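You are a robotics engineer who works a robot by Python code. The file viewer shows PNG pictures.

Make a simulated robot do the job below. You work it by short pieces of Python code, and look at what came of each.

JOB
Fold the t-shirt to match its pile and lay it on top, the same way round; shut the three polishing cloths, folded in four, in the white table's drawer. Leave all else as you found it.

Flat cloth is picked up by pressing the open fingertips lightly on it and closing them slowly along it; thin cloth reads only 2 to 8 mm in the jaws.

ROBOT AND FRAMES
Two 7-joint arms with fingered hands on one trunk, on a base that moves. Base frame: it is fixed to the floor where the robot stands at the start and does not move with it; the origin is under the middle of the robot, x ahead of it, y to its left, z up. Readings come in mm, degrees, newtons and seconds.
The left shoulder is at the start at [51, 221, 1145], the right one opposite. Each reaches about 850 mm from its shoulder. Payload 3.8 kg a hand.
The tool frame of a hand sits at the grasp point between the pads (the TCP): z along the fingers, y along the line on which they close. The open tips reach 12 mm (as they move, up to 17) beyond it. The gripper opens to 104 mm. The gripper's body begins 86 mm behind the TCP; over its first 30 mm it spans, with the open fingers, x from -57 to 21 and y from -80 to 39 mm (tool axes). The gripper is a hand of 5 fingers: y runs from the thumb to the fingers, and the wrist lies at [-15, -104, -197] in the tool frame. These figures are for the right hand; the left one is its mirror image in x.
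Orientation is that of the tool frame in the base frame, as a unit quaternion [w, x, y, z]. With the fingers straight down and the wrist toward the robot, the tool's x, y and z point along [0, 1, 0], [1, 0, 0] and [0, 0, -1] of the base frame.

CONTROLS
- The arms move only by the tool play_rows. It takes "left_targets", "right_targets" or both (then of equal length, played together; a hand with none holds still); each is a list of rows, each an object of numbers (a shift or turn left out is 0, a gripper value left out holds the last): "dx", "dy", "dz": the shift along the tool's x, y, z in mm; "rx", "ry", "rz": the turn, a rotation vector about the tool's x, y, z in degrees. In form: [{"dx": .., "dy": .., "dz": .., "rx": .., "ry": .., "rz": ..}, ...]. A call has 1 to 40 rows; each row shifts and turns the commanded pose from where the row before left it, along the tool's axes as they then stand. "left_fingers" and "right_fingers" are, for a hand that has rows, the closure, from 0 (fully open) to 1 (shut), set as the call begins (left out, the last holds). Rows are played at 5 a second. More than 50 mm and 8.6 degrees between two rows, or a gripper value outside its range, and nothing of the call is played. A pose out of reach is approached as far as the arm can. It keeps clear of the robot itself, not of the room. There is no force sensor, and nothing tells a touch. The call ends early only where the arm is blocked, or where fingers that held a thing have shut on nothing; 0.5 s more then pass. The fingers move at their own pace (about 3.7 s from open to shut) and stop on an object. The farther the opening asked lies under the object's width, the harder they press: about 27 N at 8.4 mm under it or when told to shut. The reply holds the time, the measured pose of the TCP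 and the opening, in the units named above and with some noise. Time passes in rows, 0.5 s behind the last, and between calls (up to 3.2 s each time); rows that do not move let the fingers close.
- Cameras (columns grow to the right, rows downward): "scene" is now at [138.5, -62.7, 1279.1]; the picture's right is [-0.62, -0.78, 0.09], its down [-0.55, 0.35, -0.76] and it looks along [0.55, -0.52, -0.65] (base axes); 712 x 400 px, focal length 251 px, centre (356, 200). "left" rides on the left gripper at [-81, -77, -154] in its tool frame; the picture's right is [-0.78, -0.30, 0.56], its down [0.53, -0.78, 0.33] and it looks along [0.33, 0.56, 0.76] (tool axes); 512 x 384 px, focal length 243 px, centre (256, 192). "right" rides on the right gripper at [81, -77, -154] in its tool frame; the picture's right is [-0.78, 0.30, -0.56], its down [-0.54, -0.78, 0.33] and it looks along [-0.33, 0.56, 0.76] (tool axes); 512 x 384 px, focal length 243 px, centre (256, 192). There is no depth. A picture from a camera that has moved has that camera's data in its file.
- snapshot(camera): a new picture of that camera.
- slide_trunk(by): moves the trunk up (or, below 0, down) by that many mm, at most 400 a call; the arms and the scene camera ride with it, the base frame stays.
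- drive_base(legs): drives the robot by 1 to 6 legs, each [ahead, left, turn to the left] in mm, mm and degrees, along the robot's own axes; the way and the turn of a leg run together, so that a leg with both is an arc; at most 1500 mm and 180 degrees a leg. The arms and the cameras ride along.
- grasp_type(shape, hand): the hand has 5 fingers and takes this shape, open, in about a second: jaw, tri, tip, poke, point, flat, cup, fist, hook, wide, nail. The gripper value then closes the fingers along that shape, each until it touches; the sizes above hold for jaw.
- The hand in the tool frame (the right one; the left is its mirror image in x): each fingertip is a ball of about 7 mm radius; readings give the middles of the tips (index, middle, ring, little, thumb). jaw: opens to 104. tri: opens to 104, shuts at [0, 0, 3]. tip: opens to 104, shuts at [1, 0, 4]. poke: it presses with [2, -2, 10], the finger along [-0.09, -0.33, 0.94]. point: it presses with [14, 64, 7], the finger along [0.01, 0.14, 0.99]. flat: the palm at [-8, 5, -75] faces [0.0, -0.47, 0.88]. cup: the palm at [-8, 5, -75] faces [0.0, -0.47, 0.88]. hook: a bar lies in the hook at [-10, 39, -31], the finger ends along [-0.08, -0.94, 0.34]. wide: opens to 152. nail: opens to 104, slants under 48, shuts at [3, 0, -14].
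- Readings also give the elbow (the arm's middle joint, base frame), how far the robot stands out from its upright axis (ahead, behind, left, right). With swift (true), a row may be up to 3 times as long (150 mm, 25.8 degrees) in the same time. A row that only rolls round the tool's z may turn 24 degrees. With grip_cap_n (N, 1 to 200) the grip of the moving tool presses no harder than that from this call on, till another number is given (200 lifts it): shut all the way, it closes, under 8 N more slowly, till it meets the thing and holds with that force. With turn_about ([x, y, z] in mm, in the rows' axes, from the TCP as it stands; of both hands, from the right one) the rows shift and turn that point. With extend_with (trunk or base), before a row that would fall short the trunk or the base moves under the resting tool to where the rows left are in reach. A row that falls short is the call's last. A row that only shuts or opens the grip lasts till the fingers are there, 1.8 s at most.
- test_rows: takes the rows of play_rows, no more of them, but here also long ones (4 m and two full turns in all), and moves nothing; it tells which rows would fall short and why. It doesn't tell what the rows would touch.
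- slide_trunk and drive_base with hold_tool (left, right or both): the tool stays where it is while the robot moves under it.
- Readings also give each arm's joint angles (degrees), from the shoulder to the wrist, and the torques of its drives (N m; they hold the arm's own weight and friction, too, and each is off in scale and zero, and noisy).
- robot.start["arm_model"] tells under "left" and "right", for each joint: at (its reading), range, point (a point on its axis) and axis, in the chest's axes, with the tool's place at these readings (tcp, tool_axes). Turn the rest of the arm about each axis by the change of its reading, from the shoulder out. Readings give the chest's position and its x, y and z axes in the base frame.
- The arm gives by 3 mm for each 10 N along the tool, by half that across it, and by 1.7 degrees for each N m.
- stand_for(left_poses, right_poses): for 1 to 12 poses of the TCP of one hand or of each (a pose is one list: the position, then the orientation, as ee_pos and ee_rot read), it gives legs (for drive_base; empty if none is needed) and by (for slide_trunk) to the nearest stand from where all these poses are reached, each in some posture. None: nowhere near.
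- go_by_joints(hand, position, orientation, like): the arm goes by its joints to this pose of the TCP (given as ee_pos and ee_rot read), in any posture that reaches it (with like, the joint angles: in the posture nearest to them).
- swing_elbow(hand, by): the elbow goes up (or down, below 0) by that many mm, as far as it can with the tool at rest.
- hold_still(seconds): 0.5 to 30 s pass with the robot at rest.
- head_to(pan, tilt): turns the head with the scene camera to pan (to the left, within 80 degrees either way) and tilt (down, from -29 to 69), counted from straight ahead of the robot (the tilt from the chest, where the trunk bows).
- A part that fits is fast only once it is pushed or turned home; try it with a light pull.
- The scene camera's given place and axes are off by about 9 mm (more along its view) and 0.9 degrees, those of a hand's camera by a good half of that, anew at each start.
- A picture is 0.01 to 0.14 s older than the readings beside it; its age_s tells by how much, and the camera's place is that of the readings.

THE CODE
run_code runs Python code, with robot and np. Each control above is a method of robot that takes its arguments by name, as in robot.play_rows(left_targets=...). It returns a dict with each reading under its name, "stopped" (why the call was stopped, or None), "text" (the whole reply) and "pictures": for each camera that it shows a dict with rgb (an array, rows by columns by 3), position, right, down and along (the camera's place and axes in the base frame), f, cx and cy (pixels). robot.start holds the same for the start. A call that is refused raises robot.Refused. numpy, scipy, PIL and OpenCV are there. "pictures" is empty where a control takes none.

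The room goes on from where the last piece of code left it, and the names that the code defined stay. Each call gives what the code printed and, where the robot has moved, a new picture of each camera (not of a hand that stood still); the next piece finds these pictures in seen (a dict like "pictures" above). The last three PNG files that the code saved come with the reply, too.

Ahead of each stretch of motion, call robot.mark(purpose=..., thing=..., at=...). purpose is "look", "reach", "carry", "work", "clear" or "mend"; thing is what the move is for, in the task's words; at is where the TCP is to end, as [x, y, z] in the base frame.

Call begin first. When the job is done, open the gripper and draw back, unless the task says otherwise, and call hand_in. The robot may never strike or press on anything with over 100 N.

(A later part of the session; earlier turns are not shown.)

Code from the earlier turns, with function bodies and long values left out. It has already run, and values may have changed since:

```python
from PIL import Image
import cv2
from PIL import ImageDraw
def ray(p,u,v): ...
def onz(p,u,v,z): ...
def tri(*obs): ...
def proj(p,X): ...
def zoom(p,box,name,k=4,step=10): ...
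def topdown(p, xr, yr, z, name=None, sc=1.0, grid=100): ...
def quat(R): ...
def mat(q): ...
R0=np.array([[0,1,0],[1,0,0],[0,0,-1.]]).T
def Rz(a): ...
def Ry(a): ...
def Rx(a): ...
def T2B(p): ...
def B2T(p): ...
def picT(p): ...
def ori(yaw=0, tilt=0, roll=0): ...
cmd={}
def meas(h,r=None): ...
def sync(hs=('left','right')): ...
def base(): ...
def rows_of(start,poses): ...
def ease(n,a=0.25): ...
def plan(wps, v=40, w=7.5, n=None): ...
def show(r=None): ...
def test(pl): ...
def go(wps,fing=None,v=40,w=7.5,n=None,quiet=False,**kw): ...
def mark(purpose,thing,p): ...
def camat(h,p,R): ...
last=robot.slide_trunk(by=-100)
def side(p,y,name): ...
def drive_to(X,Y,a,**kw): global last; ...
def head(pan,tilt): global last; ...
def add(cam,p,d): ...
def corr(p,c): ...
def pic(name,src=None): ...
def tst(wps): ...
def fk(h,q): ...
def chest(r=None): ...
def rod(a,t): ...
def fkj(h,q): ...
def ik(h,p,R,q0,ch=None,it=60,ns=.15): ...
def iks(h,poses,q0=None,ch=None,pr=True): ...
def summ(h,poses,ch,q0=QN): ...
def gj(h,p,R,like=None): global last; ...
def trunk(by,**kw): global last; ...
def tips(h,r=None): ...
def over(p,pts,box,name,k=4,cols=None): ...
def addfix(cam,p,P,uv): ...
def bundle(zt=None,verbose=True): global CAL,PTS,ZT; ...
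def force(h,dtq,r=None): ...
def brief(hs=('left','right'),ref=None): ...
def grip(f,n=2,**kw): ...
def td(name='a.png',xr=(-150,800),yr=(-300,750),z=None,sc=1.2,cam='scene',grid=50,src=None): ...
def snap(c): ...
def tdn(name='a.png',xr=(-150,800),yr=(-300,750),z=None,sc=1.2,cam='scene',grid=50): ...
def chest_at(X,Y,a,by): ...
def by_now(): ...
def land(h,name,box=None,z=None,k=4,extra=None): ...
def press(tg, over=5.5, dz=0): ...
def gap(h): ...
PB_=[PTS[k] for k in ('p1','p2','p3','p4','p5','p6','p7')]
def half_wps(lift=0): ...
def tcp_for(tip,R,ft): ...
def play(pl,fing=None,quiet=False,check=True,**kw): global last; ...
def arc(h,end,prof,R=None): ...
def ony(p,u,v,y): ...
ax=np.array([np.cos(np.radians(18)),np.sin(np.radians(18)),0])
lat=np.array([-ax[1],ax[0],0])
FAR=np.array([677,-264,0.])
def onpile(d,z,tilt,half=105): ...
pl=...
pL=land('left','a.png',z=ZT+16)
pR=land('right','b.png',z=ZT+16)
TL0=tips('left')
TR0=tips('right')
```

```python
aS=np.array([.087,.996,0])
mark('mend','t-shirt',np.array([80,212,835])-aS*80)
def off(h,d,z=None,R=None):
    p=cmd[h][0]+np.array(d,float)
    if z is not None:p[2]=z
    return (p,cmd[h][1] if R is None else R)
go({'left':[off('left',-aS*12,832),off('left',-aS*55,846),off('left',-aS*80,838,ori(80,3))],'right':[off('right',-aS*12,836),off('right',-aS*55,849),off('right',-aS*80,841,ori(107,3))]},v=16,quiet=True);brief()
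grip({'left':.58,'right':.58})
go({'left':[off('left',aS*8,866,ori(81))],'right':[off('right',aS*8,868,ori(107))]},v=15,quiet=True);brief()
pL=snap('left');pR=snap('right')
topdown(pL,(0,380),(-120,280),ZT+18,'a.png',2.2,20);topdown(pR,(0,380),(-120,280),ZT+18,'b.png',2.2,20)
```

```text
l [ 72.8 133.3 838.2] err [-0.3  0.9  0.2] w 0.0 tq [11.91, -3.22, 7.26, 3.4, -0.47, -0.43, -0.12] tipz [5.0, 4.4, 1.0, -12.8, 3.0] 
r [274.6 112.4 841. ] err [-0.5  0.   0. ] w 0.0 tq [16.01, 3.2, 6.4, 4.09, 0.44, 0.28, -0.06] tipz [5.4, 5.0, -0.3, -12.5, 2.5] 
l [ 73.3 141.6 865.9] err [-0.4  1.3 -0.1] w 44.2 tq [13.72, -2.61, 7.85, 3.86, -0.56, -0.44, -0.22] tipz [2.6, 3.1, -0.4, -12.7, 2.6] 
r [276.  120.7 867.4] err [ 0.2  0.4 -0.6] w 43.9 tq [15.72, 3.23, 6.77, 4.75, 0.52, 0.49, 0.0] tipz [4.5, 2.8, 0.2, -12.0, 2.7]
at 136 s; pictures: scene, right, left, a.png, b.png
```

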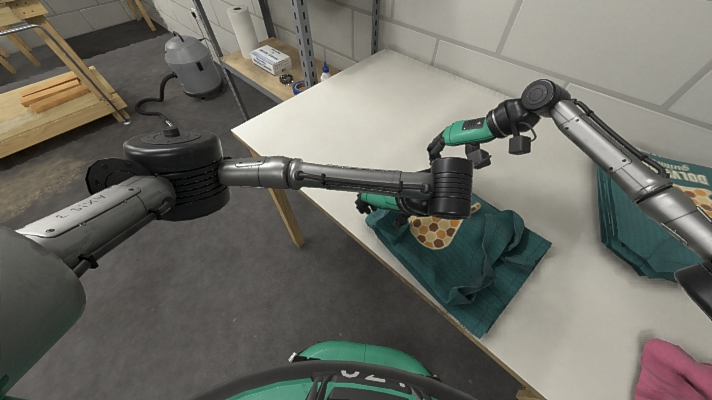

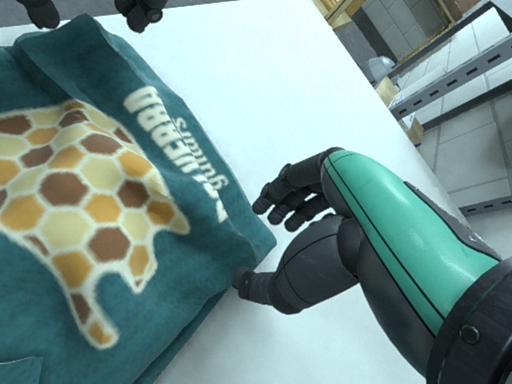

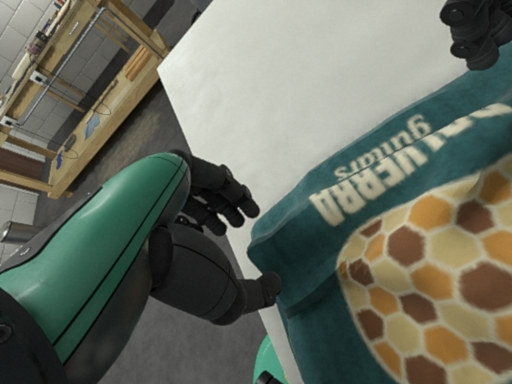

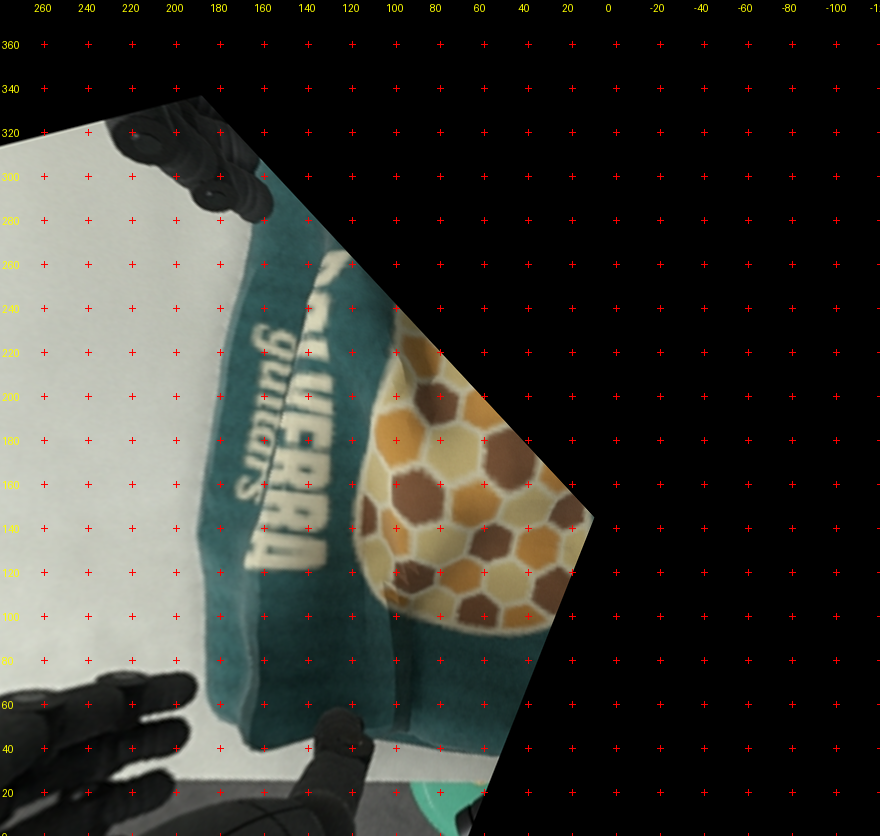

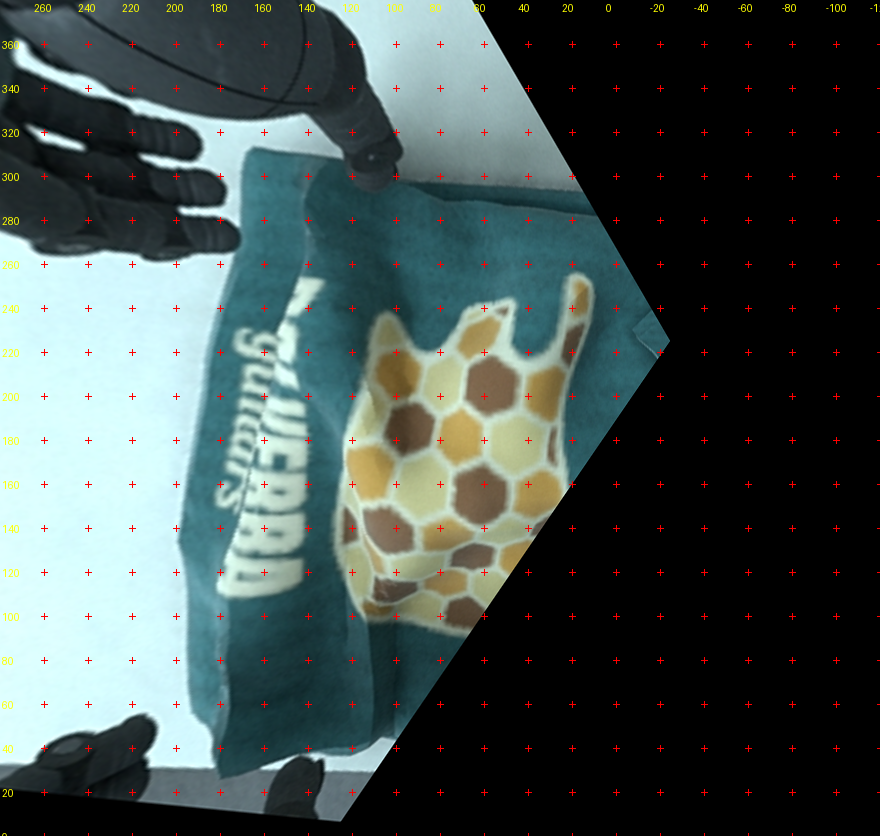

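```python
mark('mend','t-shirt',[80,178,816])
go({'left':[([80,177,850],ori(83,-8))],'right':[([277,161,853],ori(106,-8))]},fing={'left':.67,'right':.67},v=15,quiet=True)
press({'left':(80,177,ori(83,-8)),'right':(277,161,ori(106,-8))},over=6,dz=2.5)
print(tips('left'),tips('right'))
zoom(snap('left'),(170,130,420,340),'a.png',4);zoom(snap('right'),(90,130,340,340),'b.png',4)
```

```text
pressed by {'left': np.float64(5.3), 'right': np.float64(5.5)} {'left': np.float64(814.3), 'right': np.float64(819.0)}
[[ 89.1 200.3 807.7]
 [ 72.6 202.6 807.2]
 [ 55.7 206.9 810.5]
 [ 41.8 212.4 822.6]
 [ 77.2 151.7 814.4]] [[264.8 182.4 811.6]
 [281.  188.1 813. ]
 [295.6 194.  815.2]
 [310.5 201.2 827.8]
 [284.1 137.7 818.9]]
at 139 s; pictures: scene, right, left, a.png, b.png
```

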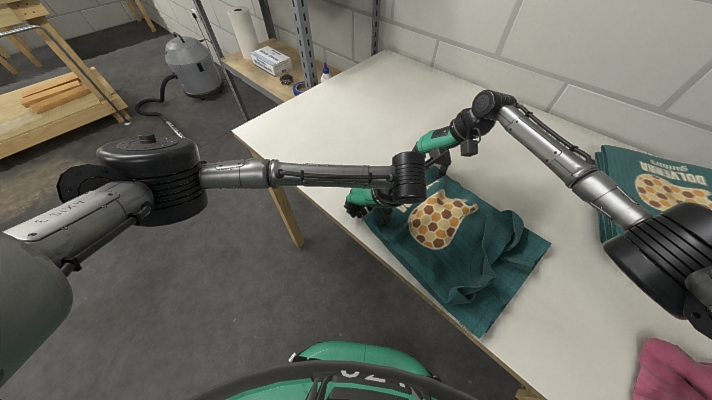

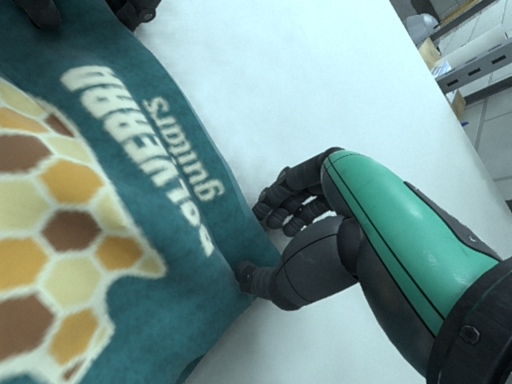

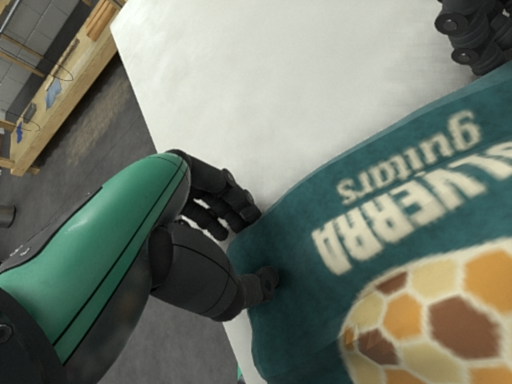

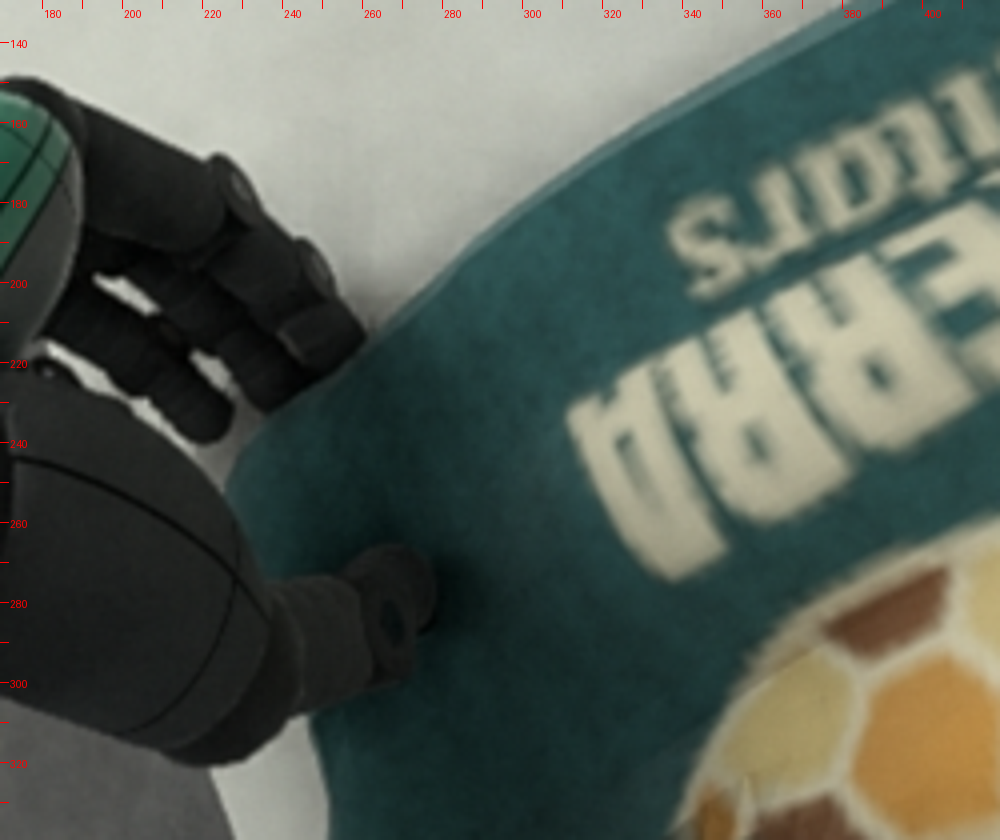

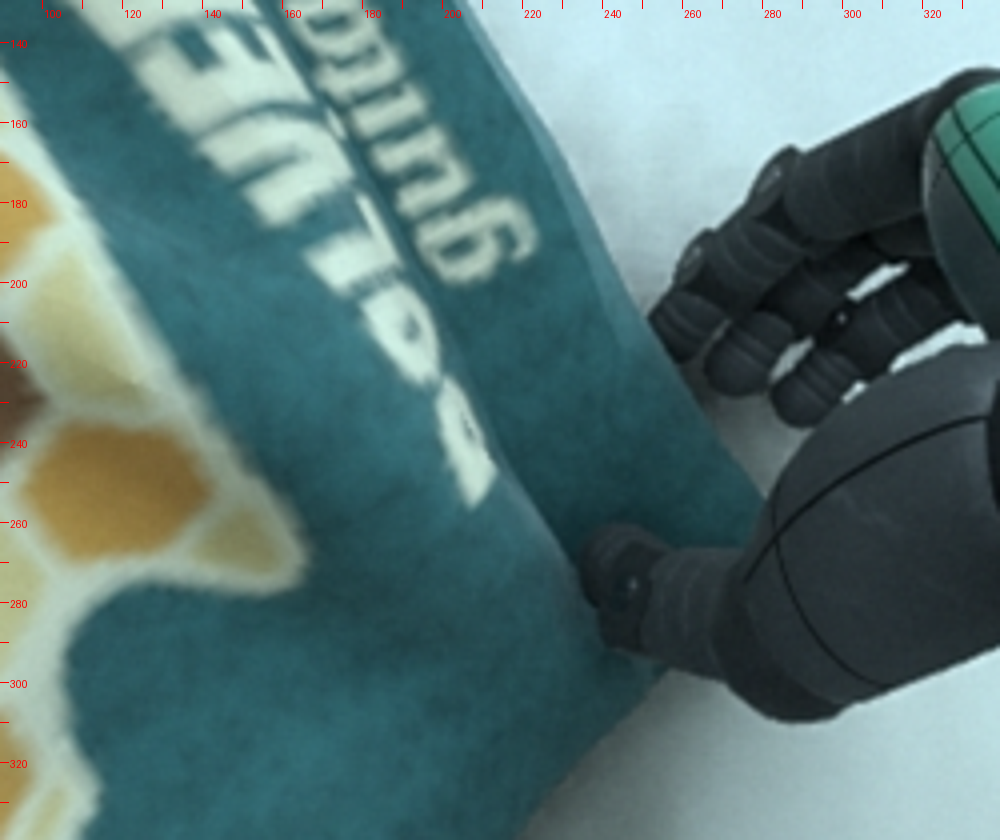

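```python
grip({'left':1,'right':1});brief();print(gap('left'),gap('right'))
zoom(snap('left'),(170,130,420,340),'a.png',4);zoom(snap('right'),(90,130,340,340),'b.png',4)
```

```text
l [ 81.3 176.4 813.9] err [ 1.3 -0.6  4.3] w 0.0 tq [9.71, -0.04, 3.89, 1.52, 0.2, -0.69, -0.28] tipz [3.0, 4.0, 1.5, -11.8, 3.3] 
r [276.7 161.1 818.4] err [-0.3  0.1  4.7] w 0.0 tq [12.89, 0.69, 3.41, 2.98, 0.24, 0.28, -0.09] tipz [3.2, 4.0, 0.3, -11.6, 2.7] 
([20.8, 22.8], 19.5) ([16.2, 19.0], 16.3)
at 142 s; pictures: scene, right, left, a.png, b.png
```

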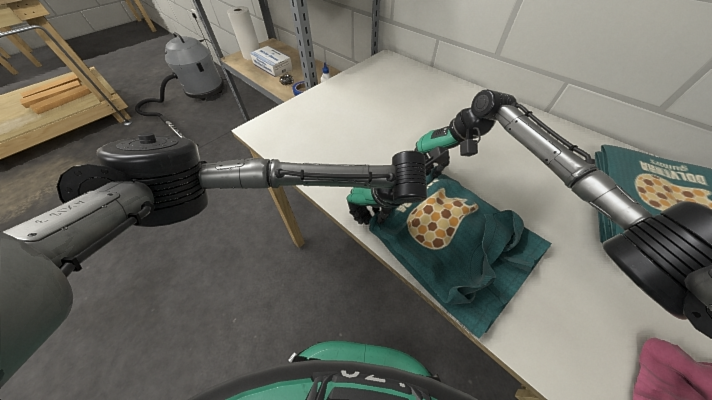

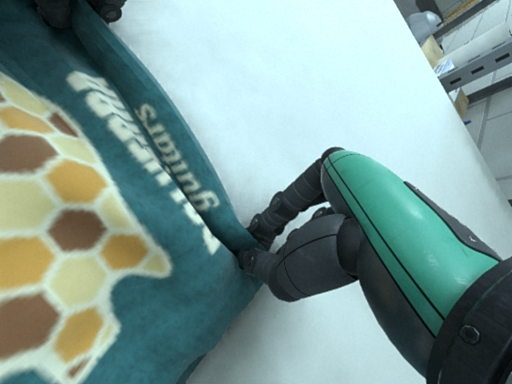

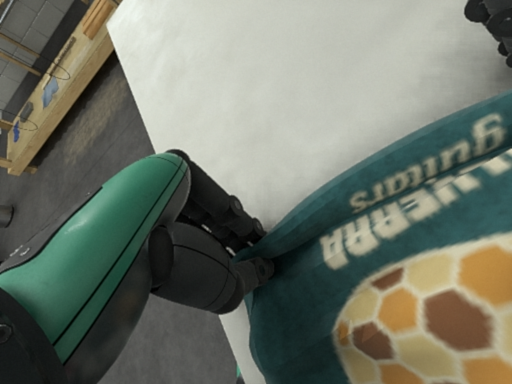

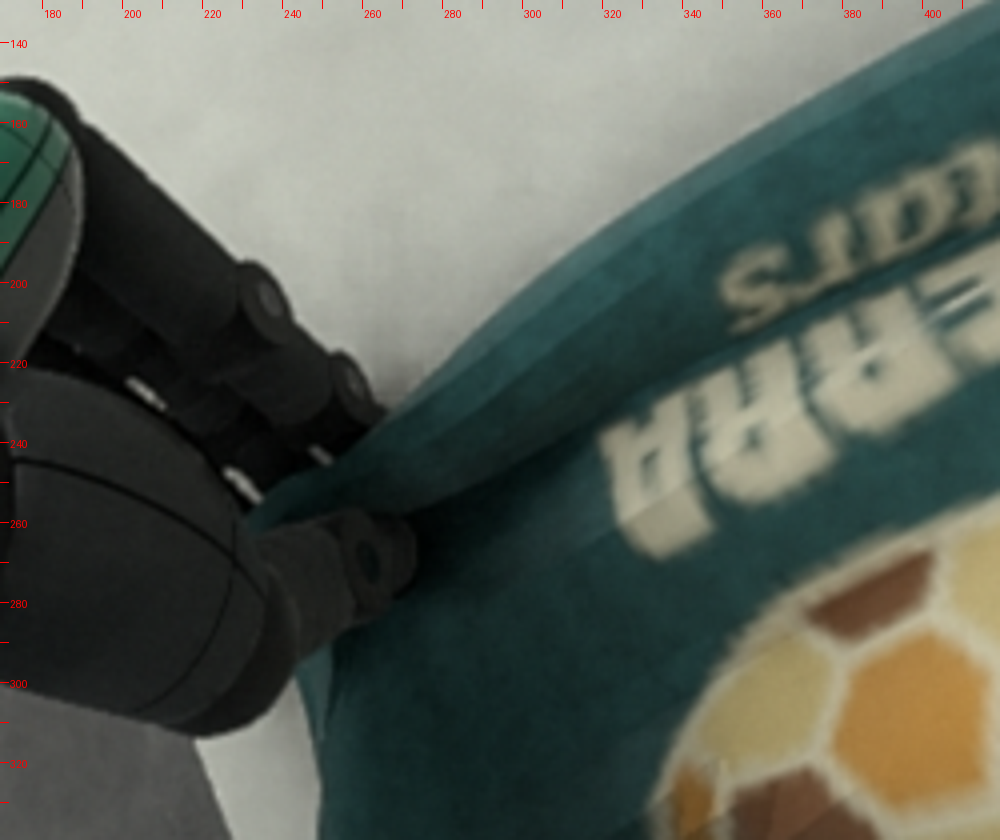

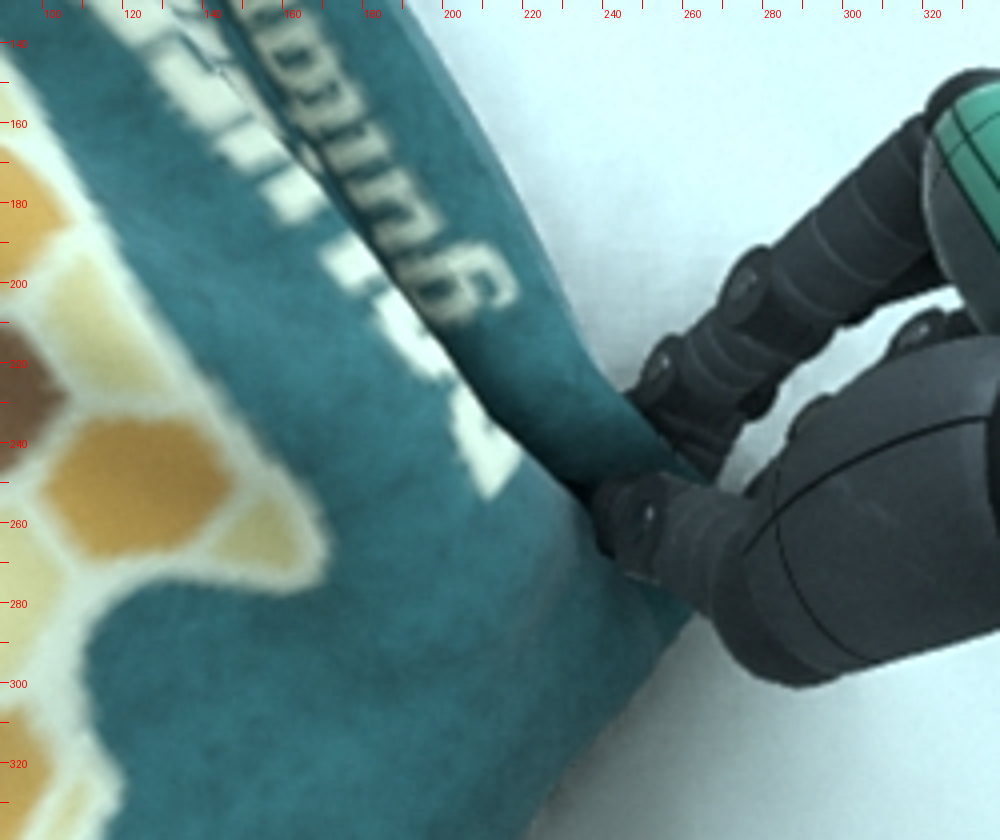

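```python
def pair(c,yaw,tilt,half=100,toe=11.5):
    l=np.array([-np.sin(np.radians(yaw)),np.cos(np.radians(yaw)),0]);c=np.array(c,float)
    Rt=Rz(yaw)@Ry(-tilt)
    return {'left':(c+l*half-[0,0,2],Rt@Rz(-toe)@R0),'right':(c-l*half+[0,0,2],Rt@Rz(toe)@R0)}
def pairs(*ws): return {h:[w[h] for w in ws] for h in('left','right')}
mark('carry','t-shirt',[215,20,1190])
pl=plan(pairs(pair([179,164,850],94,0,99),pair([182,125,950],90,10),pair([195,70,1070],78,20),pair([215,30,1195],58,25)),v=24);test(pl);print(len(pl['left']))
```

```text
['every row is in reach']
24
at 142 s; pictures: scene
```

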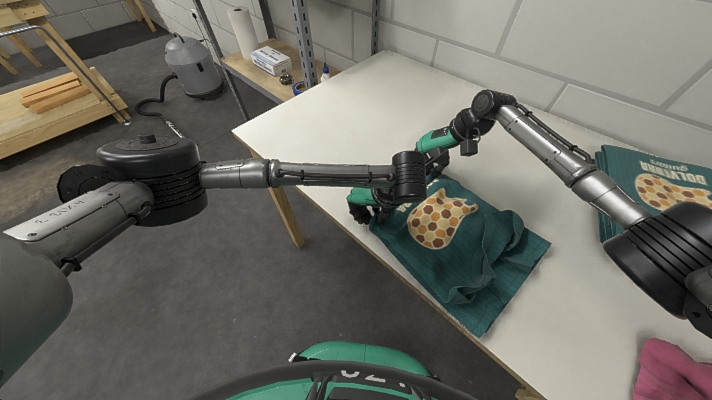

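```python
play(pl);print(gap('left'),gap('right'))
pS=snap('scene');zoom(pS,(180,40,460,280),'a.png',4)
```

```text
t 147.0 stopped None base [-265.1  -79.8   36. ] chest [-269.   -85.6 1207.3] bow 4.8 [-278.0, 178.0] out [530.0, 390.0, 360.0, 580.0]
left [ 129.6   84.9 1192.4] err [-0.6  1.9 -0.6] 0.1deg w 0.0 q [135.2, 0.6, -96.4, 104.8, 71.9, -101.2, 107.3] tq [10.93, 3.63, 6.9, -4.31, -1.09, -0.72, -0.11] elb [-169.   228.  1391.1]
right [ 299.6  -22.9 1197.1] err [-0.2  0.   0.1] 0.2deg w 0.0 q [42.4, 85.8, -12.8, 117.8, 97.2, -51.9, -3.6] tq [8.78, 8.64, 8.02, -0.97, -0.14, 1.13, -0.07] elb [  95.8 -453.7 1200.2]
([19.1, 22.1], 17.6) ([16.7, 18.0], 15.2)
at 147 s; pictures: scene, right, left, a.png
```

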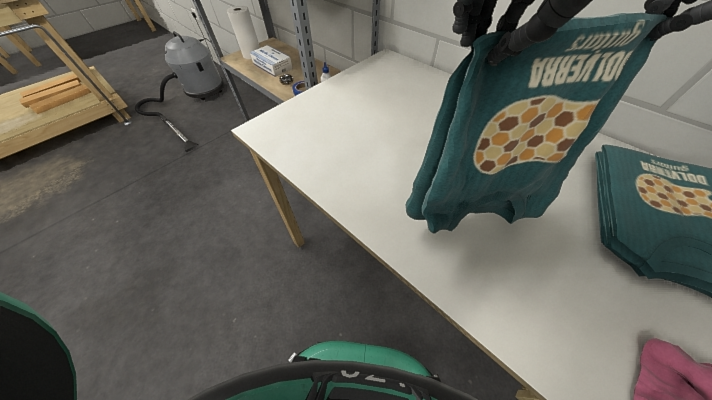

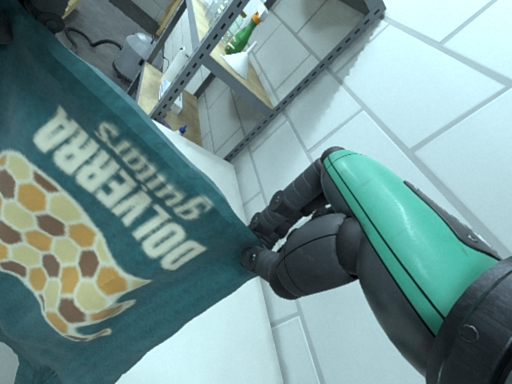

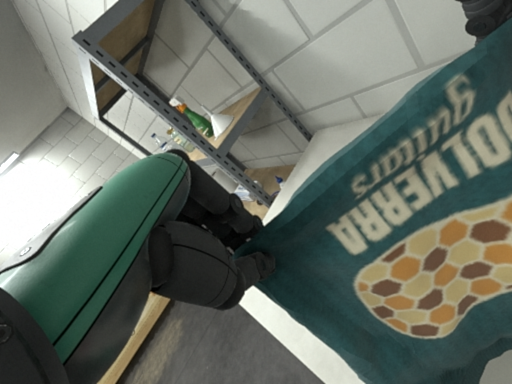

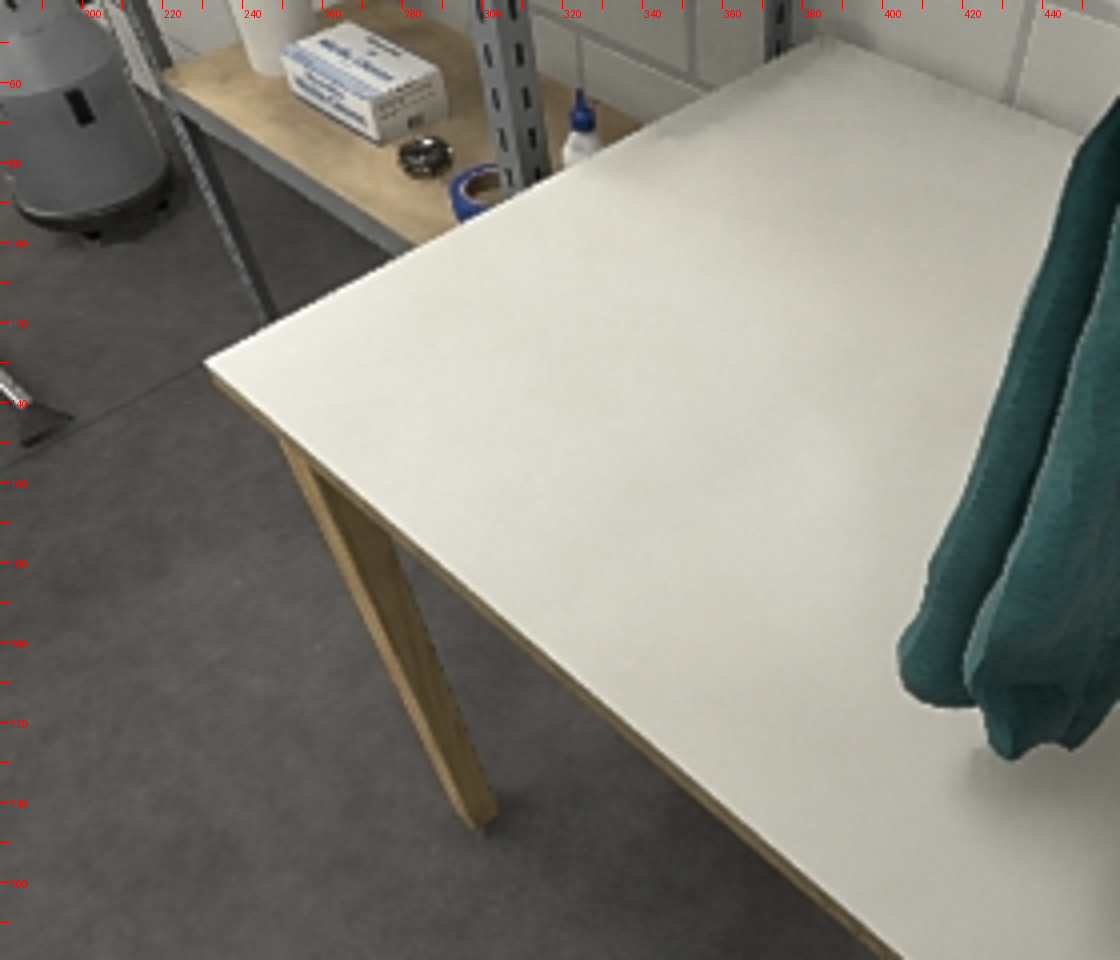

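```python
zoom(pS,(390,0,680,250),'a.png',4)
# project on the hanging plane
c=(meas('left')[0]+meas('right')[0])/2;n_=np.array([np.cos(np.radians(58)),np.sin(np.radians(58)),0]);l_=np.array([-n_[1],n_[0],0])
def planeview(p,c,l,name,sc=2,ur=(-200,200),zr=(780,1260)):
    us=np.arange(ur[1],ur[0],-1/sc);zs=np.arange(zr[1],zr[0],-1/sc);Z,U=np.meshgrid(zs,us,indexing='ij')
    P=np.array([c[0],c[1],0])+U[...,None]*l+Z[...,None]*np.array([0,0,1.]);uv=proj(p,P).astype(np.float32)
    im=Image.fromarray(cv2.remap(p['rgb'],uv[...,0],uv[...,1],cv2.INTER_CUBIC));d=ImageDraw.Draw(im)
    for z in range(800,zr[1],50):
        d.text((2,(zr[1]-z)*sc-5),str(z),fill='yellow')
        for u in range(-150,200,50):
            a=(ur[1]-u)*sc;b=(zr[1]-z)*sc;d.line([a-3,b,a+3,b],fill='red');d.line([a,b-3,a,b+3],fill='red')
    im.save(name)
planeview(pS,c,l_,'b.png')
ch=chest_at(-265,-80,36,-110)
for h in('left','right'):
    print(summ(h,[pair([215,30,1195],58,25)[h],pair([225,70,1235],52,30)[h]],ch,last[h+'_joint angles']))
ch=chest_at(-180,-255,3,-110)
for h in('left','right'):
    print(summ(h,[pair(FAR-ax*d+[0,0,z],18,t)[h] for d,z,t in((340,1235,30),(300,1160,30),(150,980,30),(40,885,30),(0,885,35))],ch,last[h+'_joint angles']))
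```

```text
e0 m4 j4=86 j6=-111 | e0 m8 j4=87 j6=-107
e0 m39 j4=103 j6=-65 | e0 m35 j4=101 j6=-61
e0 m12 j4=87 j6=-103 | e0 m16 j4=97 j6=-99 | e0 m32 j4=93 j6=-83 | e0 m37 j4=68 j6=-65 | e0 m33 j4=58 j6=-58
e0 m31 j4=97 j6=-84 | e0 m40 j4=104 j6=-72 | e0 m54 j4=90 j6=-47 | e0 m51 j4=55 j6=-34 | e0 m35 j4=37 j6=-27
at 147 s; pictures: a.png, b.png
```

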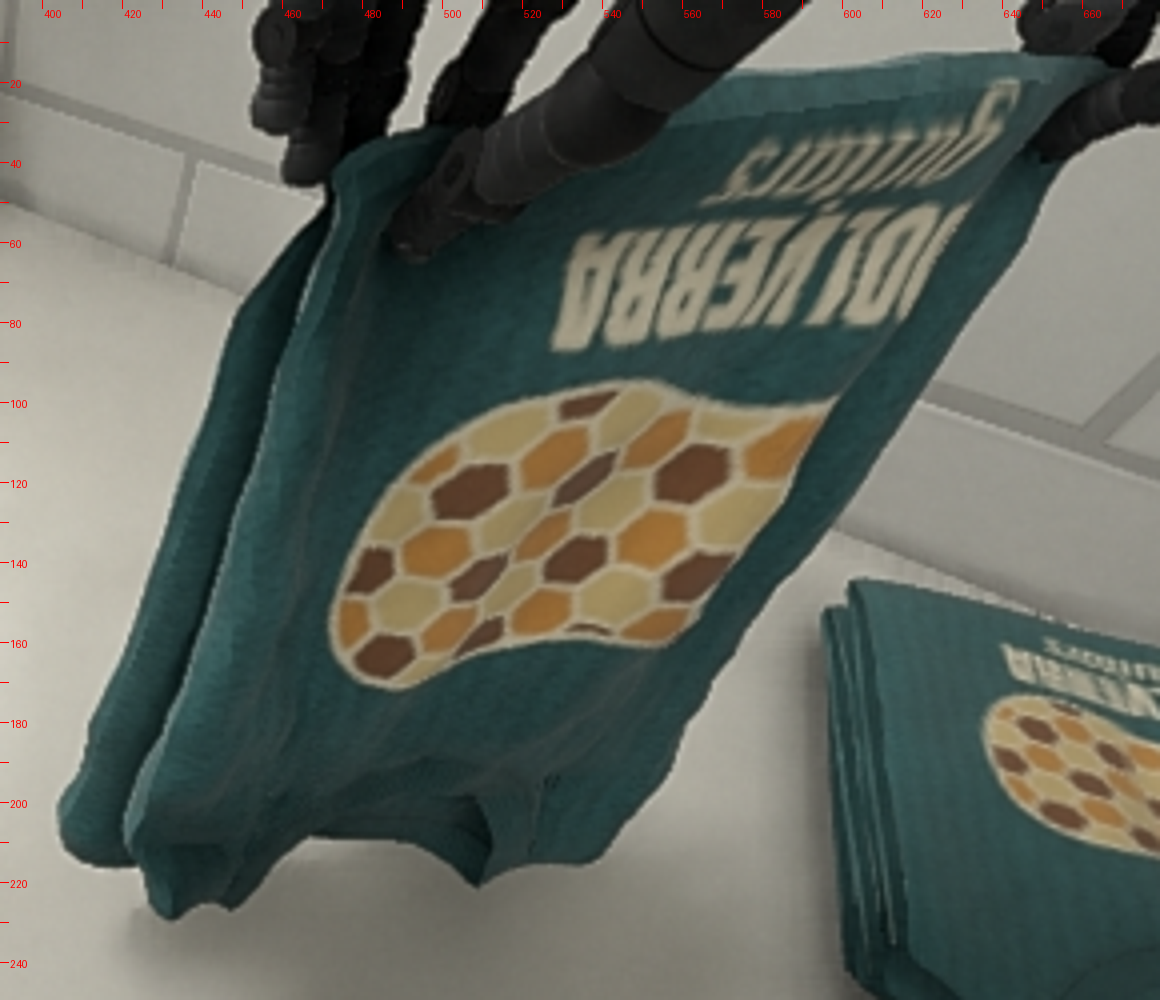

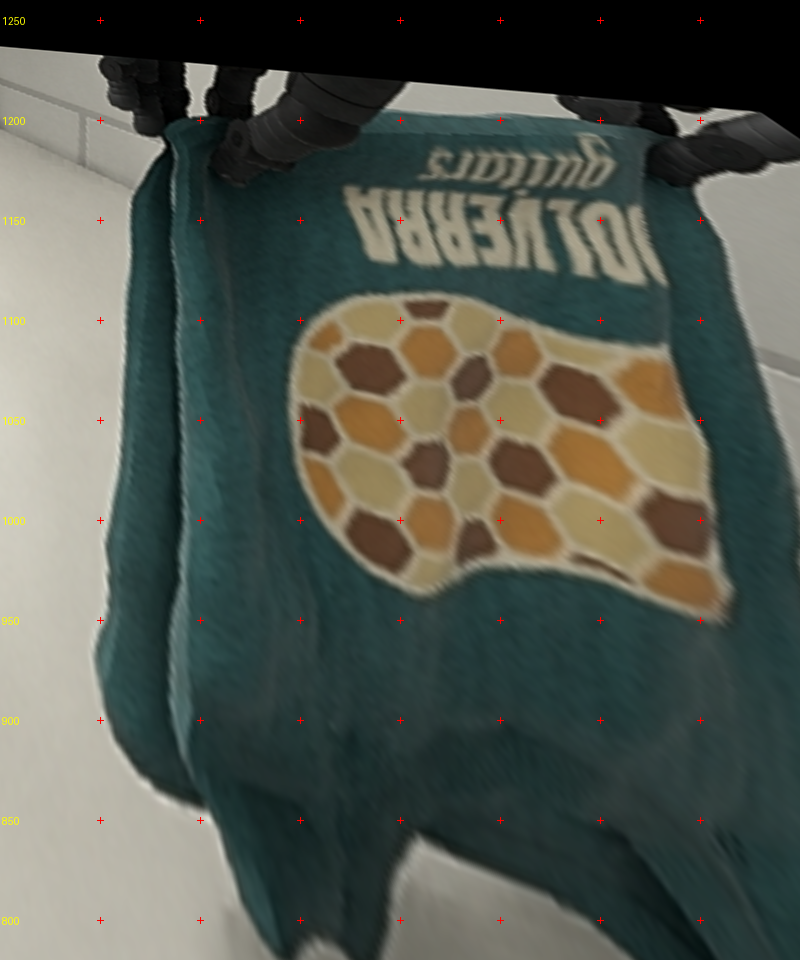

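```python
mark('carry','t-shirt',list(FAR-ax*340+[0,0,1235]))
go(pairs(pair([228,75,1238],51,32)),v=20,quiet=True)
trunk(-165,hold_tool='both');show();print(gap('left'),gap('right'))
```

```text
t 152.7 stopped None base [-265.1  -79.8   36. ] chest [-219.3  -49.5 1032.4] bow 17.3 [-113.0, 343.0] out [550.0, 390.0, 360.0, 530.0]
left [ 150.1  139.1 1236.3] err [0. 0. 0.] 0.0deg w 0.0 q [160.7, 9.0, -81.5, 90.0, 73.8, -102.7, 75.3] tq [9.09, 4.4, 5.62, -5.21, -1.32, 0.09, -0.04] elb [-189.3  266.3 1257.9]
right [ 305.2   11.7 1241.8] err [0. 0. 0.] 0.0deg w 0.0 q [108.8, 54.1, -22.7, 102.7, 78.2, -92.9, 11.7] tq [10.94, 0.76, 4.41, -0.02, -0.61, 1.18, 0.0] elb [ 221.1 -286.7 1052.9]
([19.6, 23.3], 18.4) ([16.4, 18.0], 14.6)
at 153 s; pictures: scene, right, left
```

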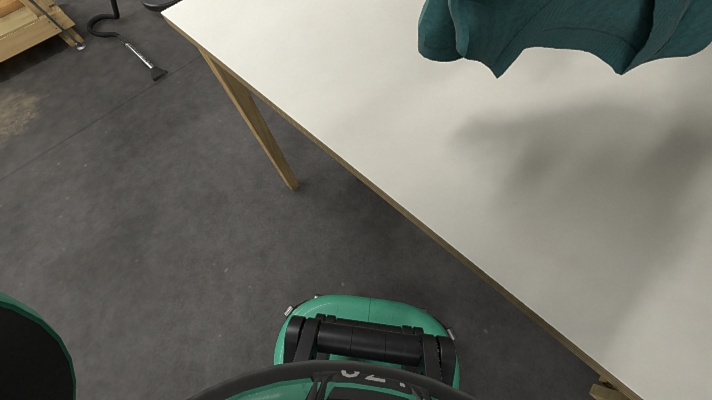

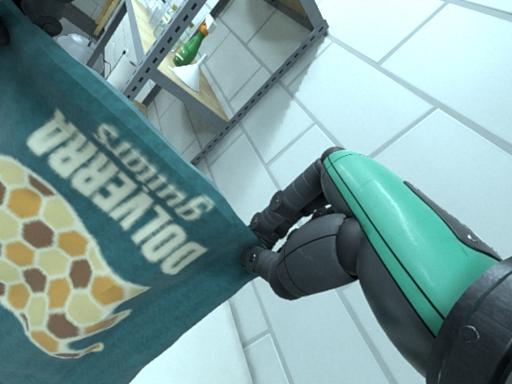

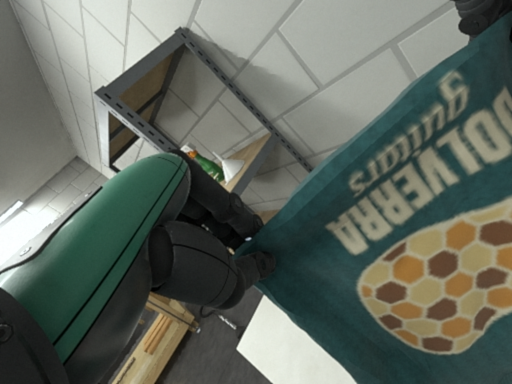

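```python
head(-12,24)
drive_to(-185,-255,3);print(gap('left'),gap('right'))
pS=snap('scene');over(pS,PB_,(220,0,560,260),'a.png',4)
```

```text
t 157.0 stopped None base [-184.7 -259.9    3.6] chest [-127.1 -255.6 1032.1] bow 17.3 [-116.0, 341.0] out [550.0, 360.0, 310.0, 530.0]
left [ 285.8 -295.4 1235.1] err [0. 0. 0.] 0.0deg w 0.0 q [160.6, 9.1, -81.5, 90.2, 73.8, -102.7, 75.4] tq [10.01, 3.77, 5.13, -5.26, -1.3, 0.02, -0.26] elb [  68.    -4.9 1258.1]
right [ 348.6 -486.3 1239.3] err [0. 0. 0.] 0.0deg w 0.0 q [108.6, 54.2, -22.8, 102.8, 78.1, -92.9, 11.6] tq [11.41, 0.51, 4.39, -0.28, -0.5, 1.15, -0.04] elb [ 116.2 -692.1 1052.1]
([18.8, 23.7], 17.9) ([16.9, 18.6], 15.3)
at 158 s; pictures: scene, right, left, a.png
```

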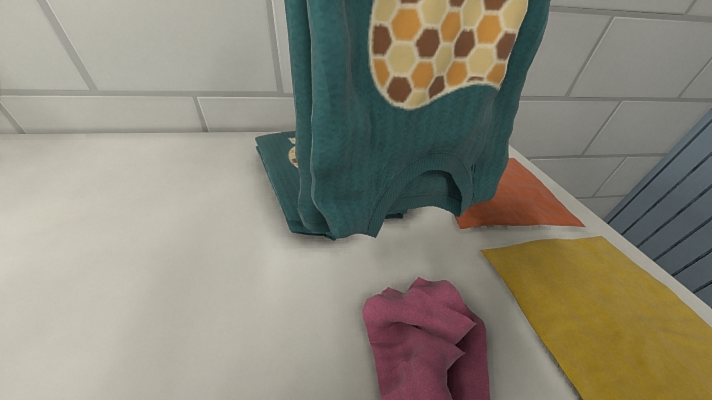

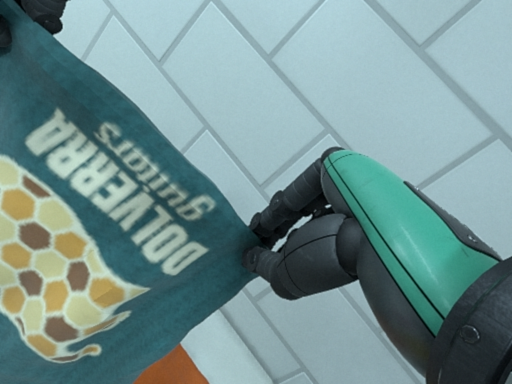

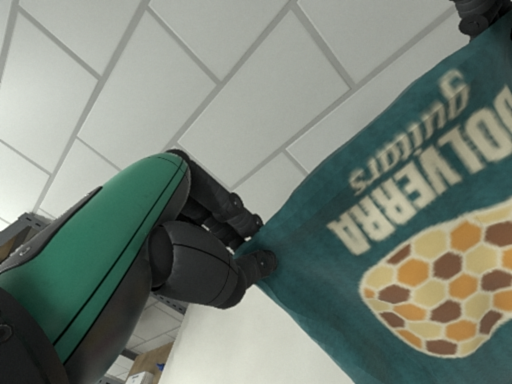

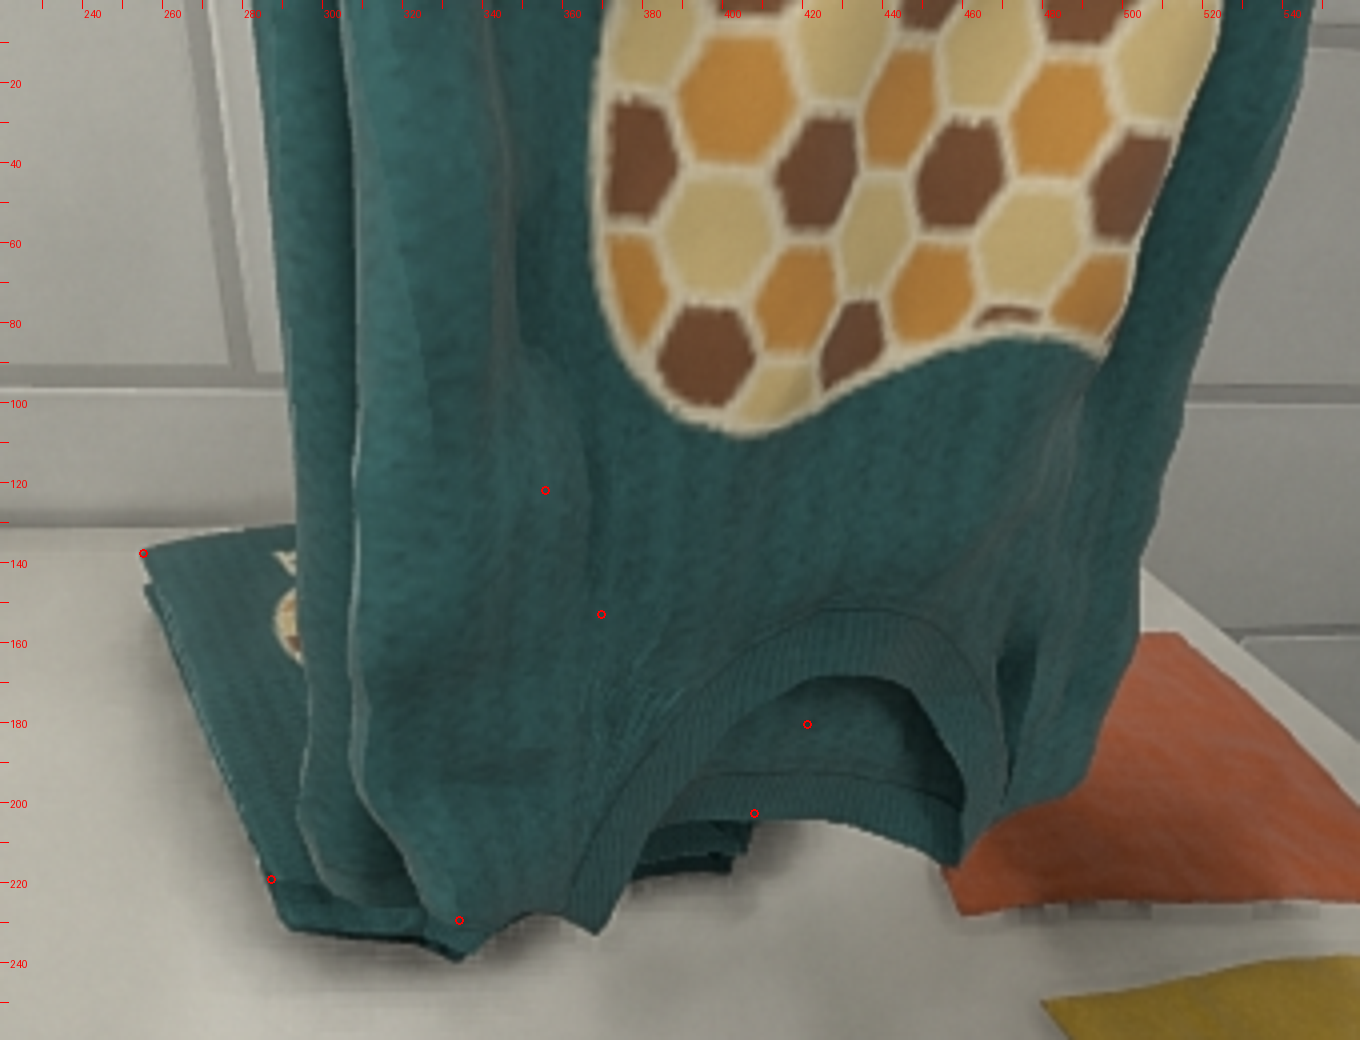

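```python
def pp(d,z,t,half=101): return pair(FAR-ax*d+[0,0,z],18,t,half)
mark('carry','t-shirt',list(FAR-ax*16+[0,0,882]))
pl=plan(pairs(pp(362,1190,31),pp(340,1152,30),pp(200,1008,28),pp(92,914,28),pp(18,886,28)),v=20);print(len(pl['left']))
play(pl);print(gap('left'),gap('right'))
pS=snap('scene');over(pS,PB_,(230,80,470,260),'a.png',5)
```

```text
34
t 165.6 stopped None base [-184.6 -259.9    3.6] chest [-127.1 -254.4 1031.7] bow 17.4 [-116.0, 341.0] out [900.0, 360.0, 320.0, 350.0]
left [ 628.6 -172.8  884.6] err [-0.1  0.7  0.6] 0.3deg w 0.0 q [117.1, 9.0, -109.8, 58.0, 42.2, -52.0, 76.9] tq [20.04, 0.62, 6.96, -3.04, -0.97, 0.07, -0.09] elb [ 186.6    3.7 1059.2]
right [ 690.6 -364.4  889.3] err [-0.4  1.2  1.3] 0.1deg w 0.0 q [92.4, 14.9, -41.1, 37.4, 61.1, -39.6, -23.8] tq [20.91, 0.83, 3.61, 5.93, 0.02, 1.11, 0.01] elb [ 209.7 -512.4  967.1]
([18.8, 23.7], 17.9) ([16.9, 18.6], 15.3)
at 166 s; pictures: scene, right, left, a.png
```

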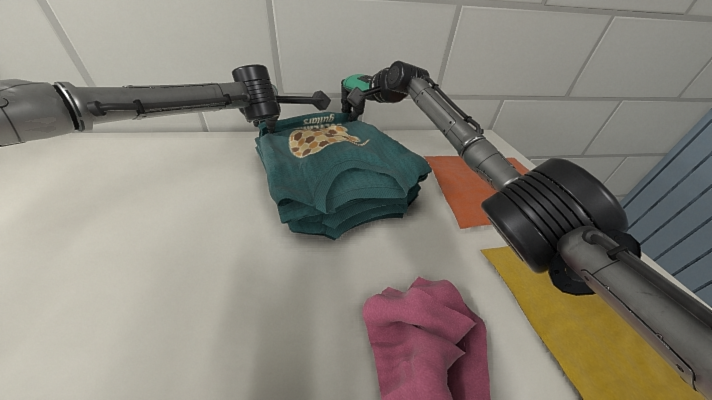

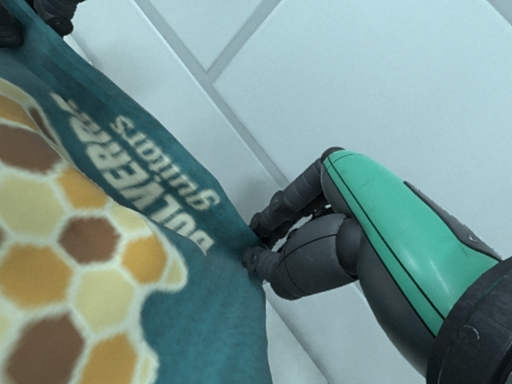

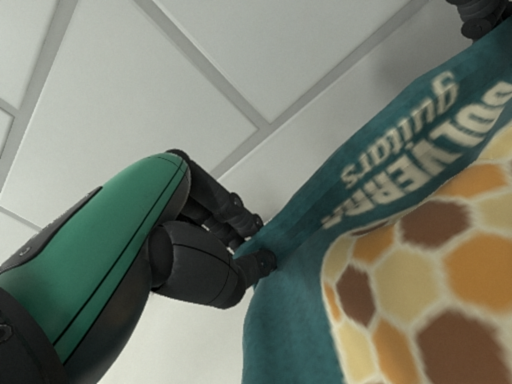

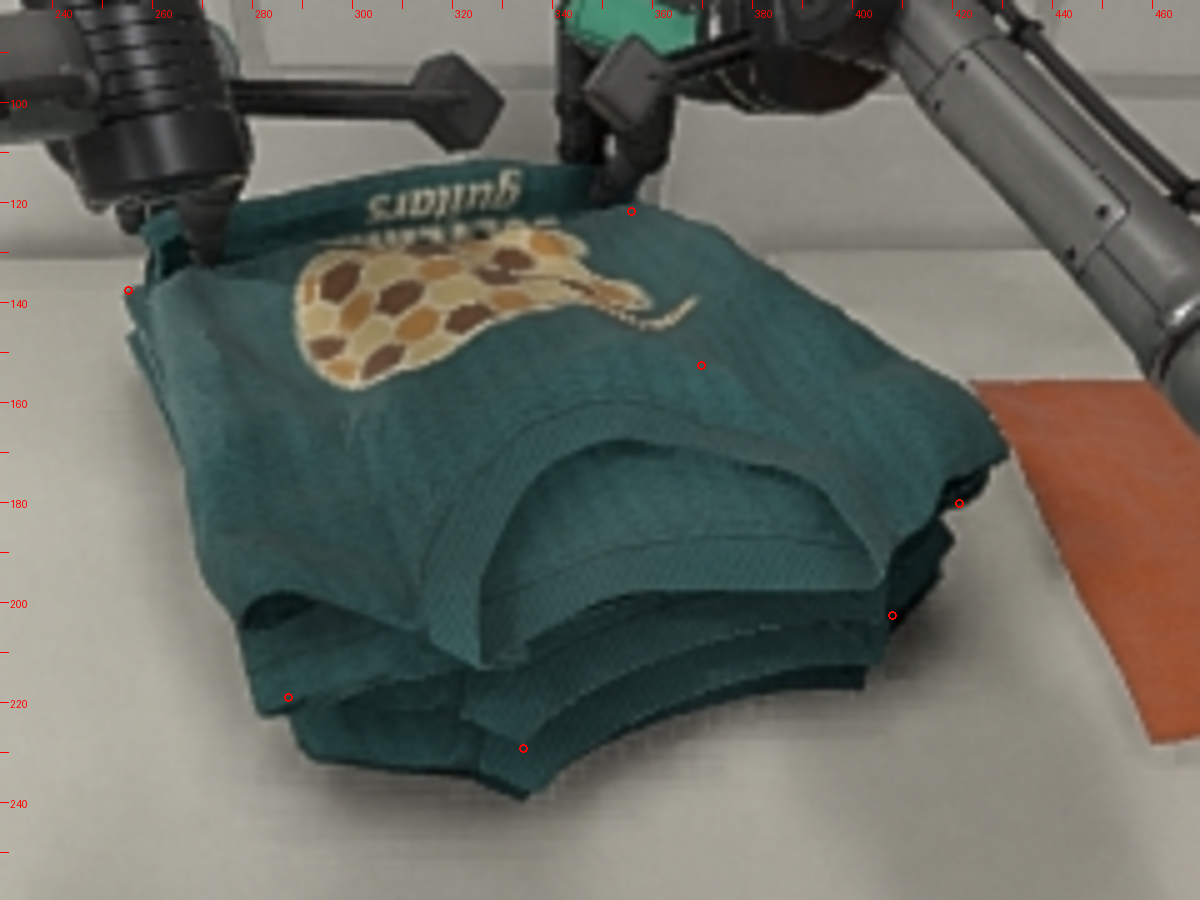

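```python
pL=pic('left');pR=pic('right')
print('wall',tri((pS,279,93),(pL,266,127)),tri((pS,279,93),(pR,207,76)))
def pilec(P): d=np.array(P)-FAR;return np.array([-(d@ax),d@lat,P[2]]).round()
for n,uv,z in (('collarL',(325,213),872),('collarR',(406.5,194),872),('hemL',(281,222),857),('shL',(277,204),872),('shR',(431,170),875),('sideL',(265,170),872),('sideR',(385,133),875)):
    print(n,pilec(onz(pS,*uv,z)))
for k in('p1','p2','p3','p4','p5','p6'):print(k,pilec(PTS[k]))
print(tips('right'))
```

```text
wall (array([ 801.1, -186.9,  900.9]), [0.6, 0.6]) (array([ 782.5, -189.7,  911.3]), [4.9, 4.9])
collarL [335.  84. 872.]
collarR [346. -62. 872.]
hemL [313. 148. 857.]
shL [286. 146. 872.]
shR [ 306. -149.  875.]
sideL [184. 144. 872.]
sideR [ 134. -149.  875.]
p1 [ -9. 133. 844.]
p2 [303. 137. 850.]
p3 [343.  72. 838.]
p4 [331. -85. 833.]
p5 [ 303. -134.  853.]
p6 [   9. -134.  854.]
[[ 690.2 -357.4  885.2]
 [ 699.  -371.3  886.5]
 [ 704.8 -387.   891.3]
 [ 705.8 -403.3  903.7]
 [ 681.1 -371.2  881.7]]
at 166 s; pictures: none, as the robot has not moved
```

```python
go(pairs(pp(19,880,26)),n=2,quiet=True);brief()
mark('clear','t-shirt',list(FAR-ax*120+[0,0,1000]))
go(pairs(pp(8,885,26)),fing={'left':.74,'right':.74},n=6,quiet=True)
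go(pairs(pp(-12,887,28),pp(-14,915,28),pp(40,975,25,125),pp(170,1010,20,190)),v=24,quiet=True);brief()
pS=snap('scene');over(pS,PB_,(230,80,470,260),'a.png',5)
```

```text
l [ 628.  -173.7  878.8] err [0.3 0.1 0.8] w 0.0 tq [18.94, 1.01, 6.97, -2.06, -0.91, -0.1, -0.16] tipz [4.8, 5.5, 1.5, -11.8, 3.2] 
r [ 689.3 -364.7  883. ] err [-0.9  1.2  1. ] w 0.0 tq [20.95, 1.08, 3.35, 5.57, 0.08, 0.81, -0.03] tipz [4.5, 5.2, 1.3, -11.6, 1.5] 
Traceback (most recent call last):
  File "code61", line 5, in <module>
    go(pairs(pp(-12,887,28),pp(-14,915,28),pp(40,975,25,125),pp(170,1010,20,190)),v=24,quiet=True);brief()
    ~~^^^^^^^^^^^^^^^^^^^^^^^^^^^^^^^^^^^^^^^^^^^^^^^^^^^^^^^^^^^^^^^^^^^^^^^^^^^^^^^^^^^^^^^^^^^^
  File "code7", line 71, in go
    def go(wps,fing=None,v=40,w=7.5,n=None,quiet=False,**kw): return play(plan(wps,v,w,n),fing,quiet,**kw)
                                                                     ~~~~^^^^^^^^^^^^^^^^^^^^^^^^^^^^^^^^^
  File "code41", line 11, in play
    raise RuntimeError('NOT PLAYED: '+' '.join(l[:500] for l in t['text'].split('\n') if 'fingertips' not in l))
RuntimeError: NOT PLAYED: right hand would fall short: row 1, 2, 4 (row 1: the arm is stretched; short by 5.0 mm and 0.0 degrees; another posture of the arm reaches the last pose; with extend_with the robot looks for a place from which the rows are in reach)
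at 170 s; pictures: scene, right, left
```

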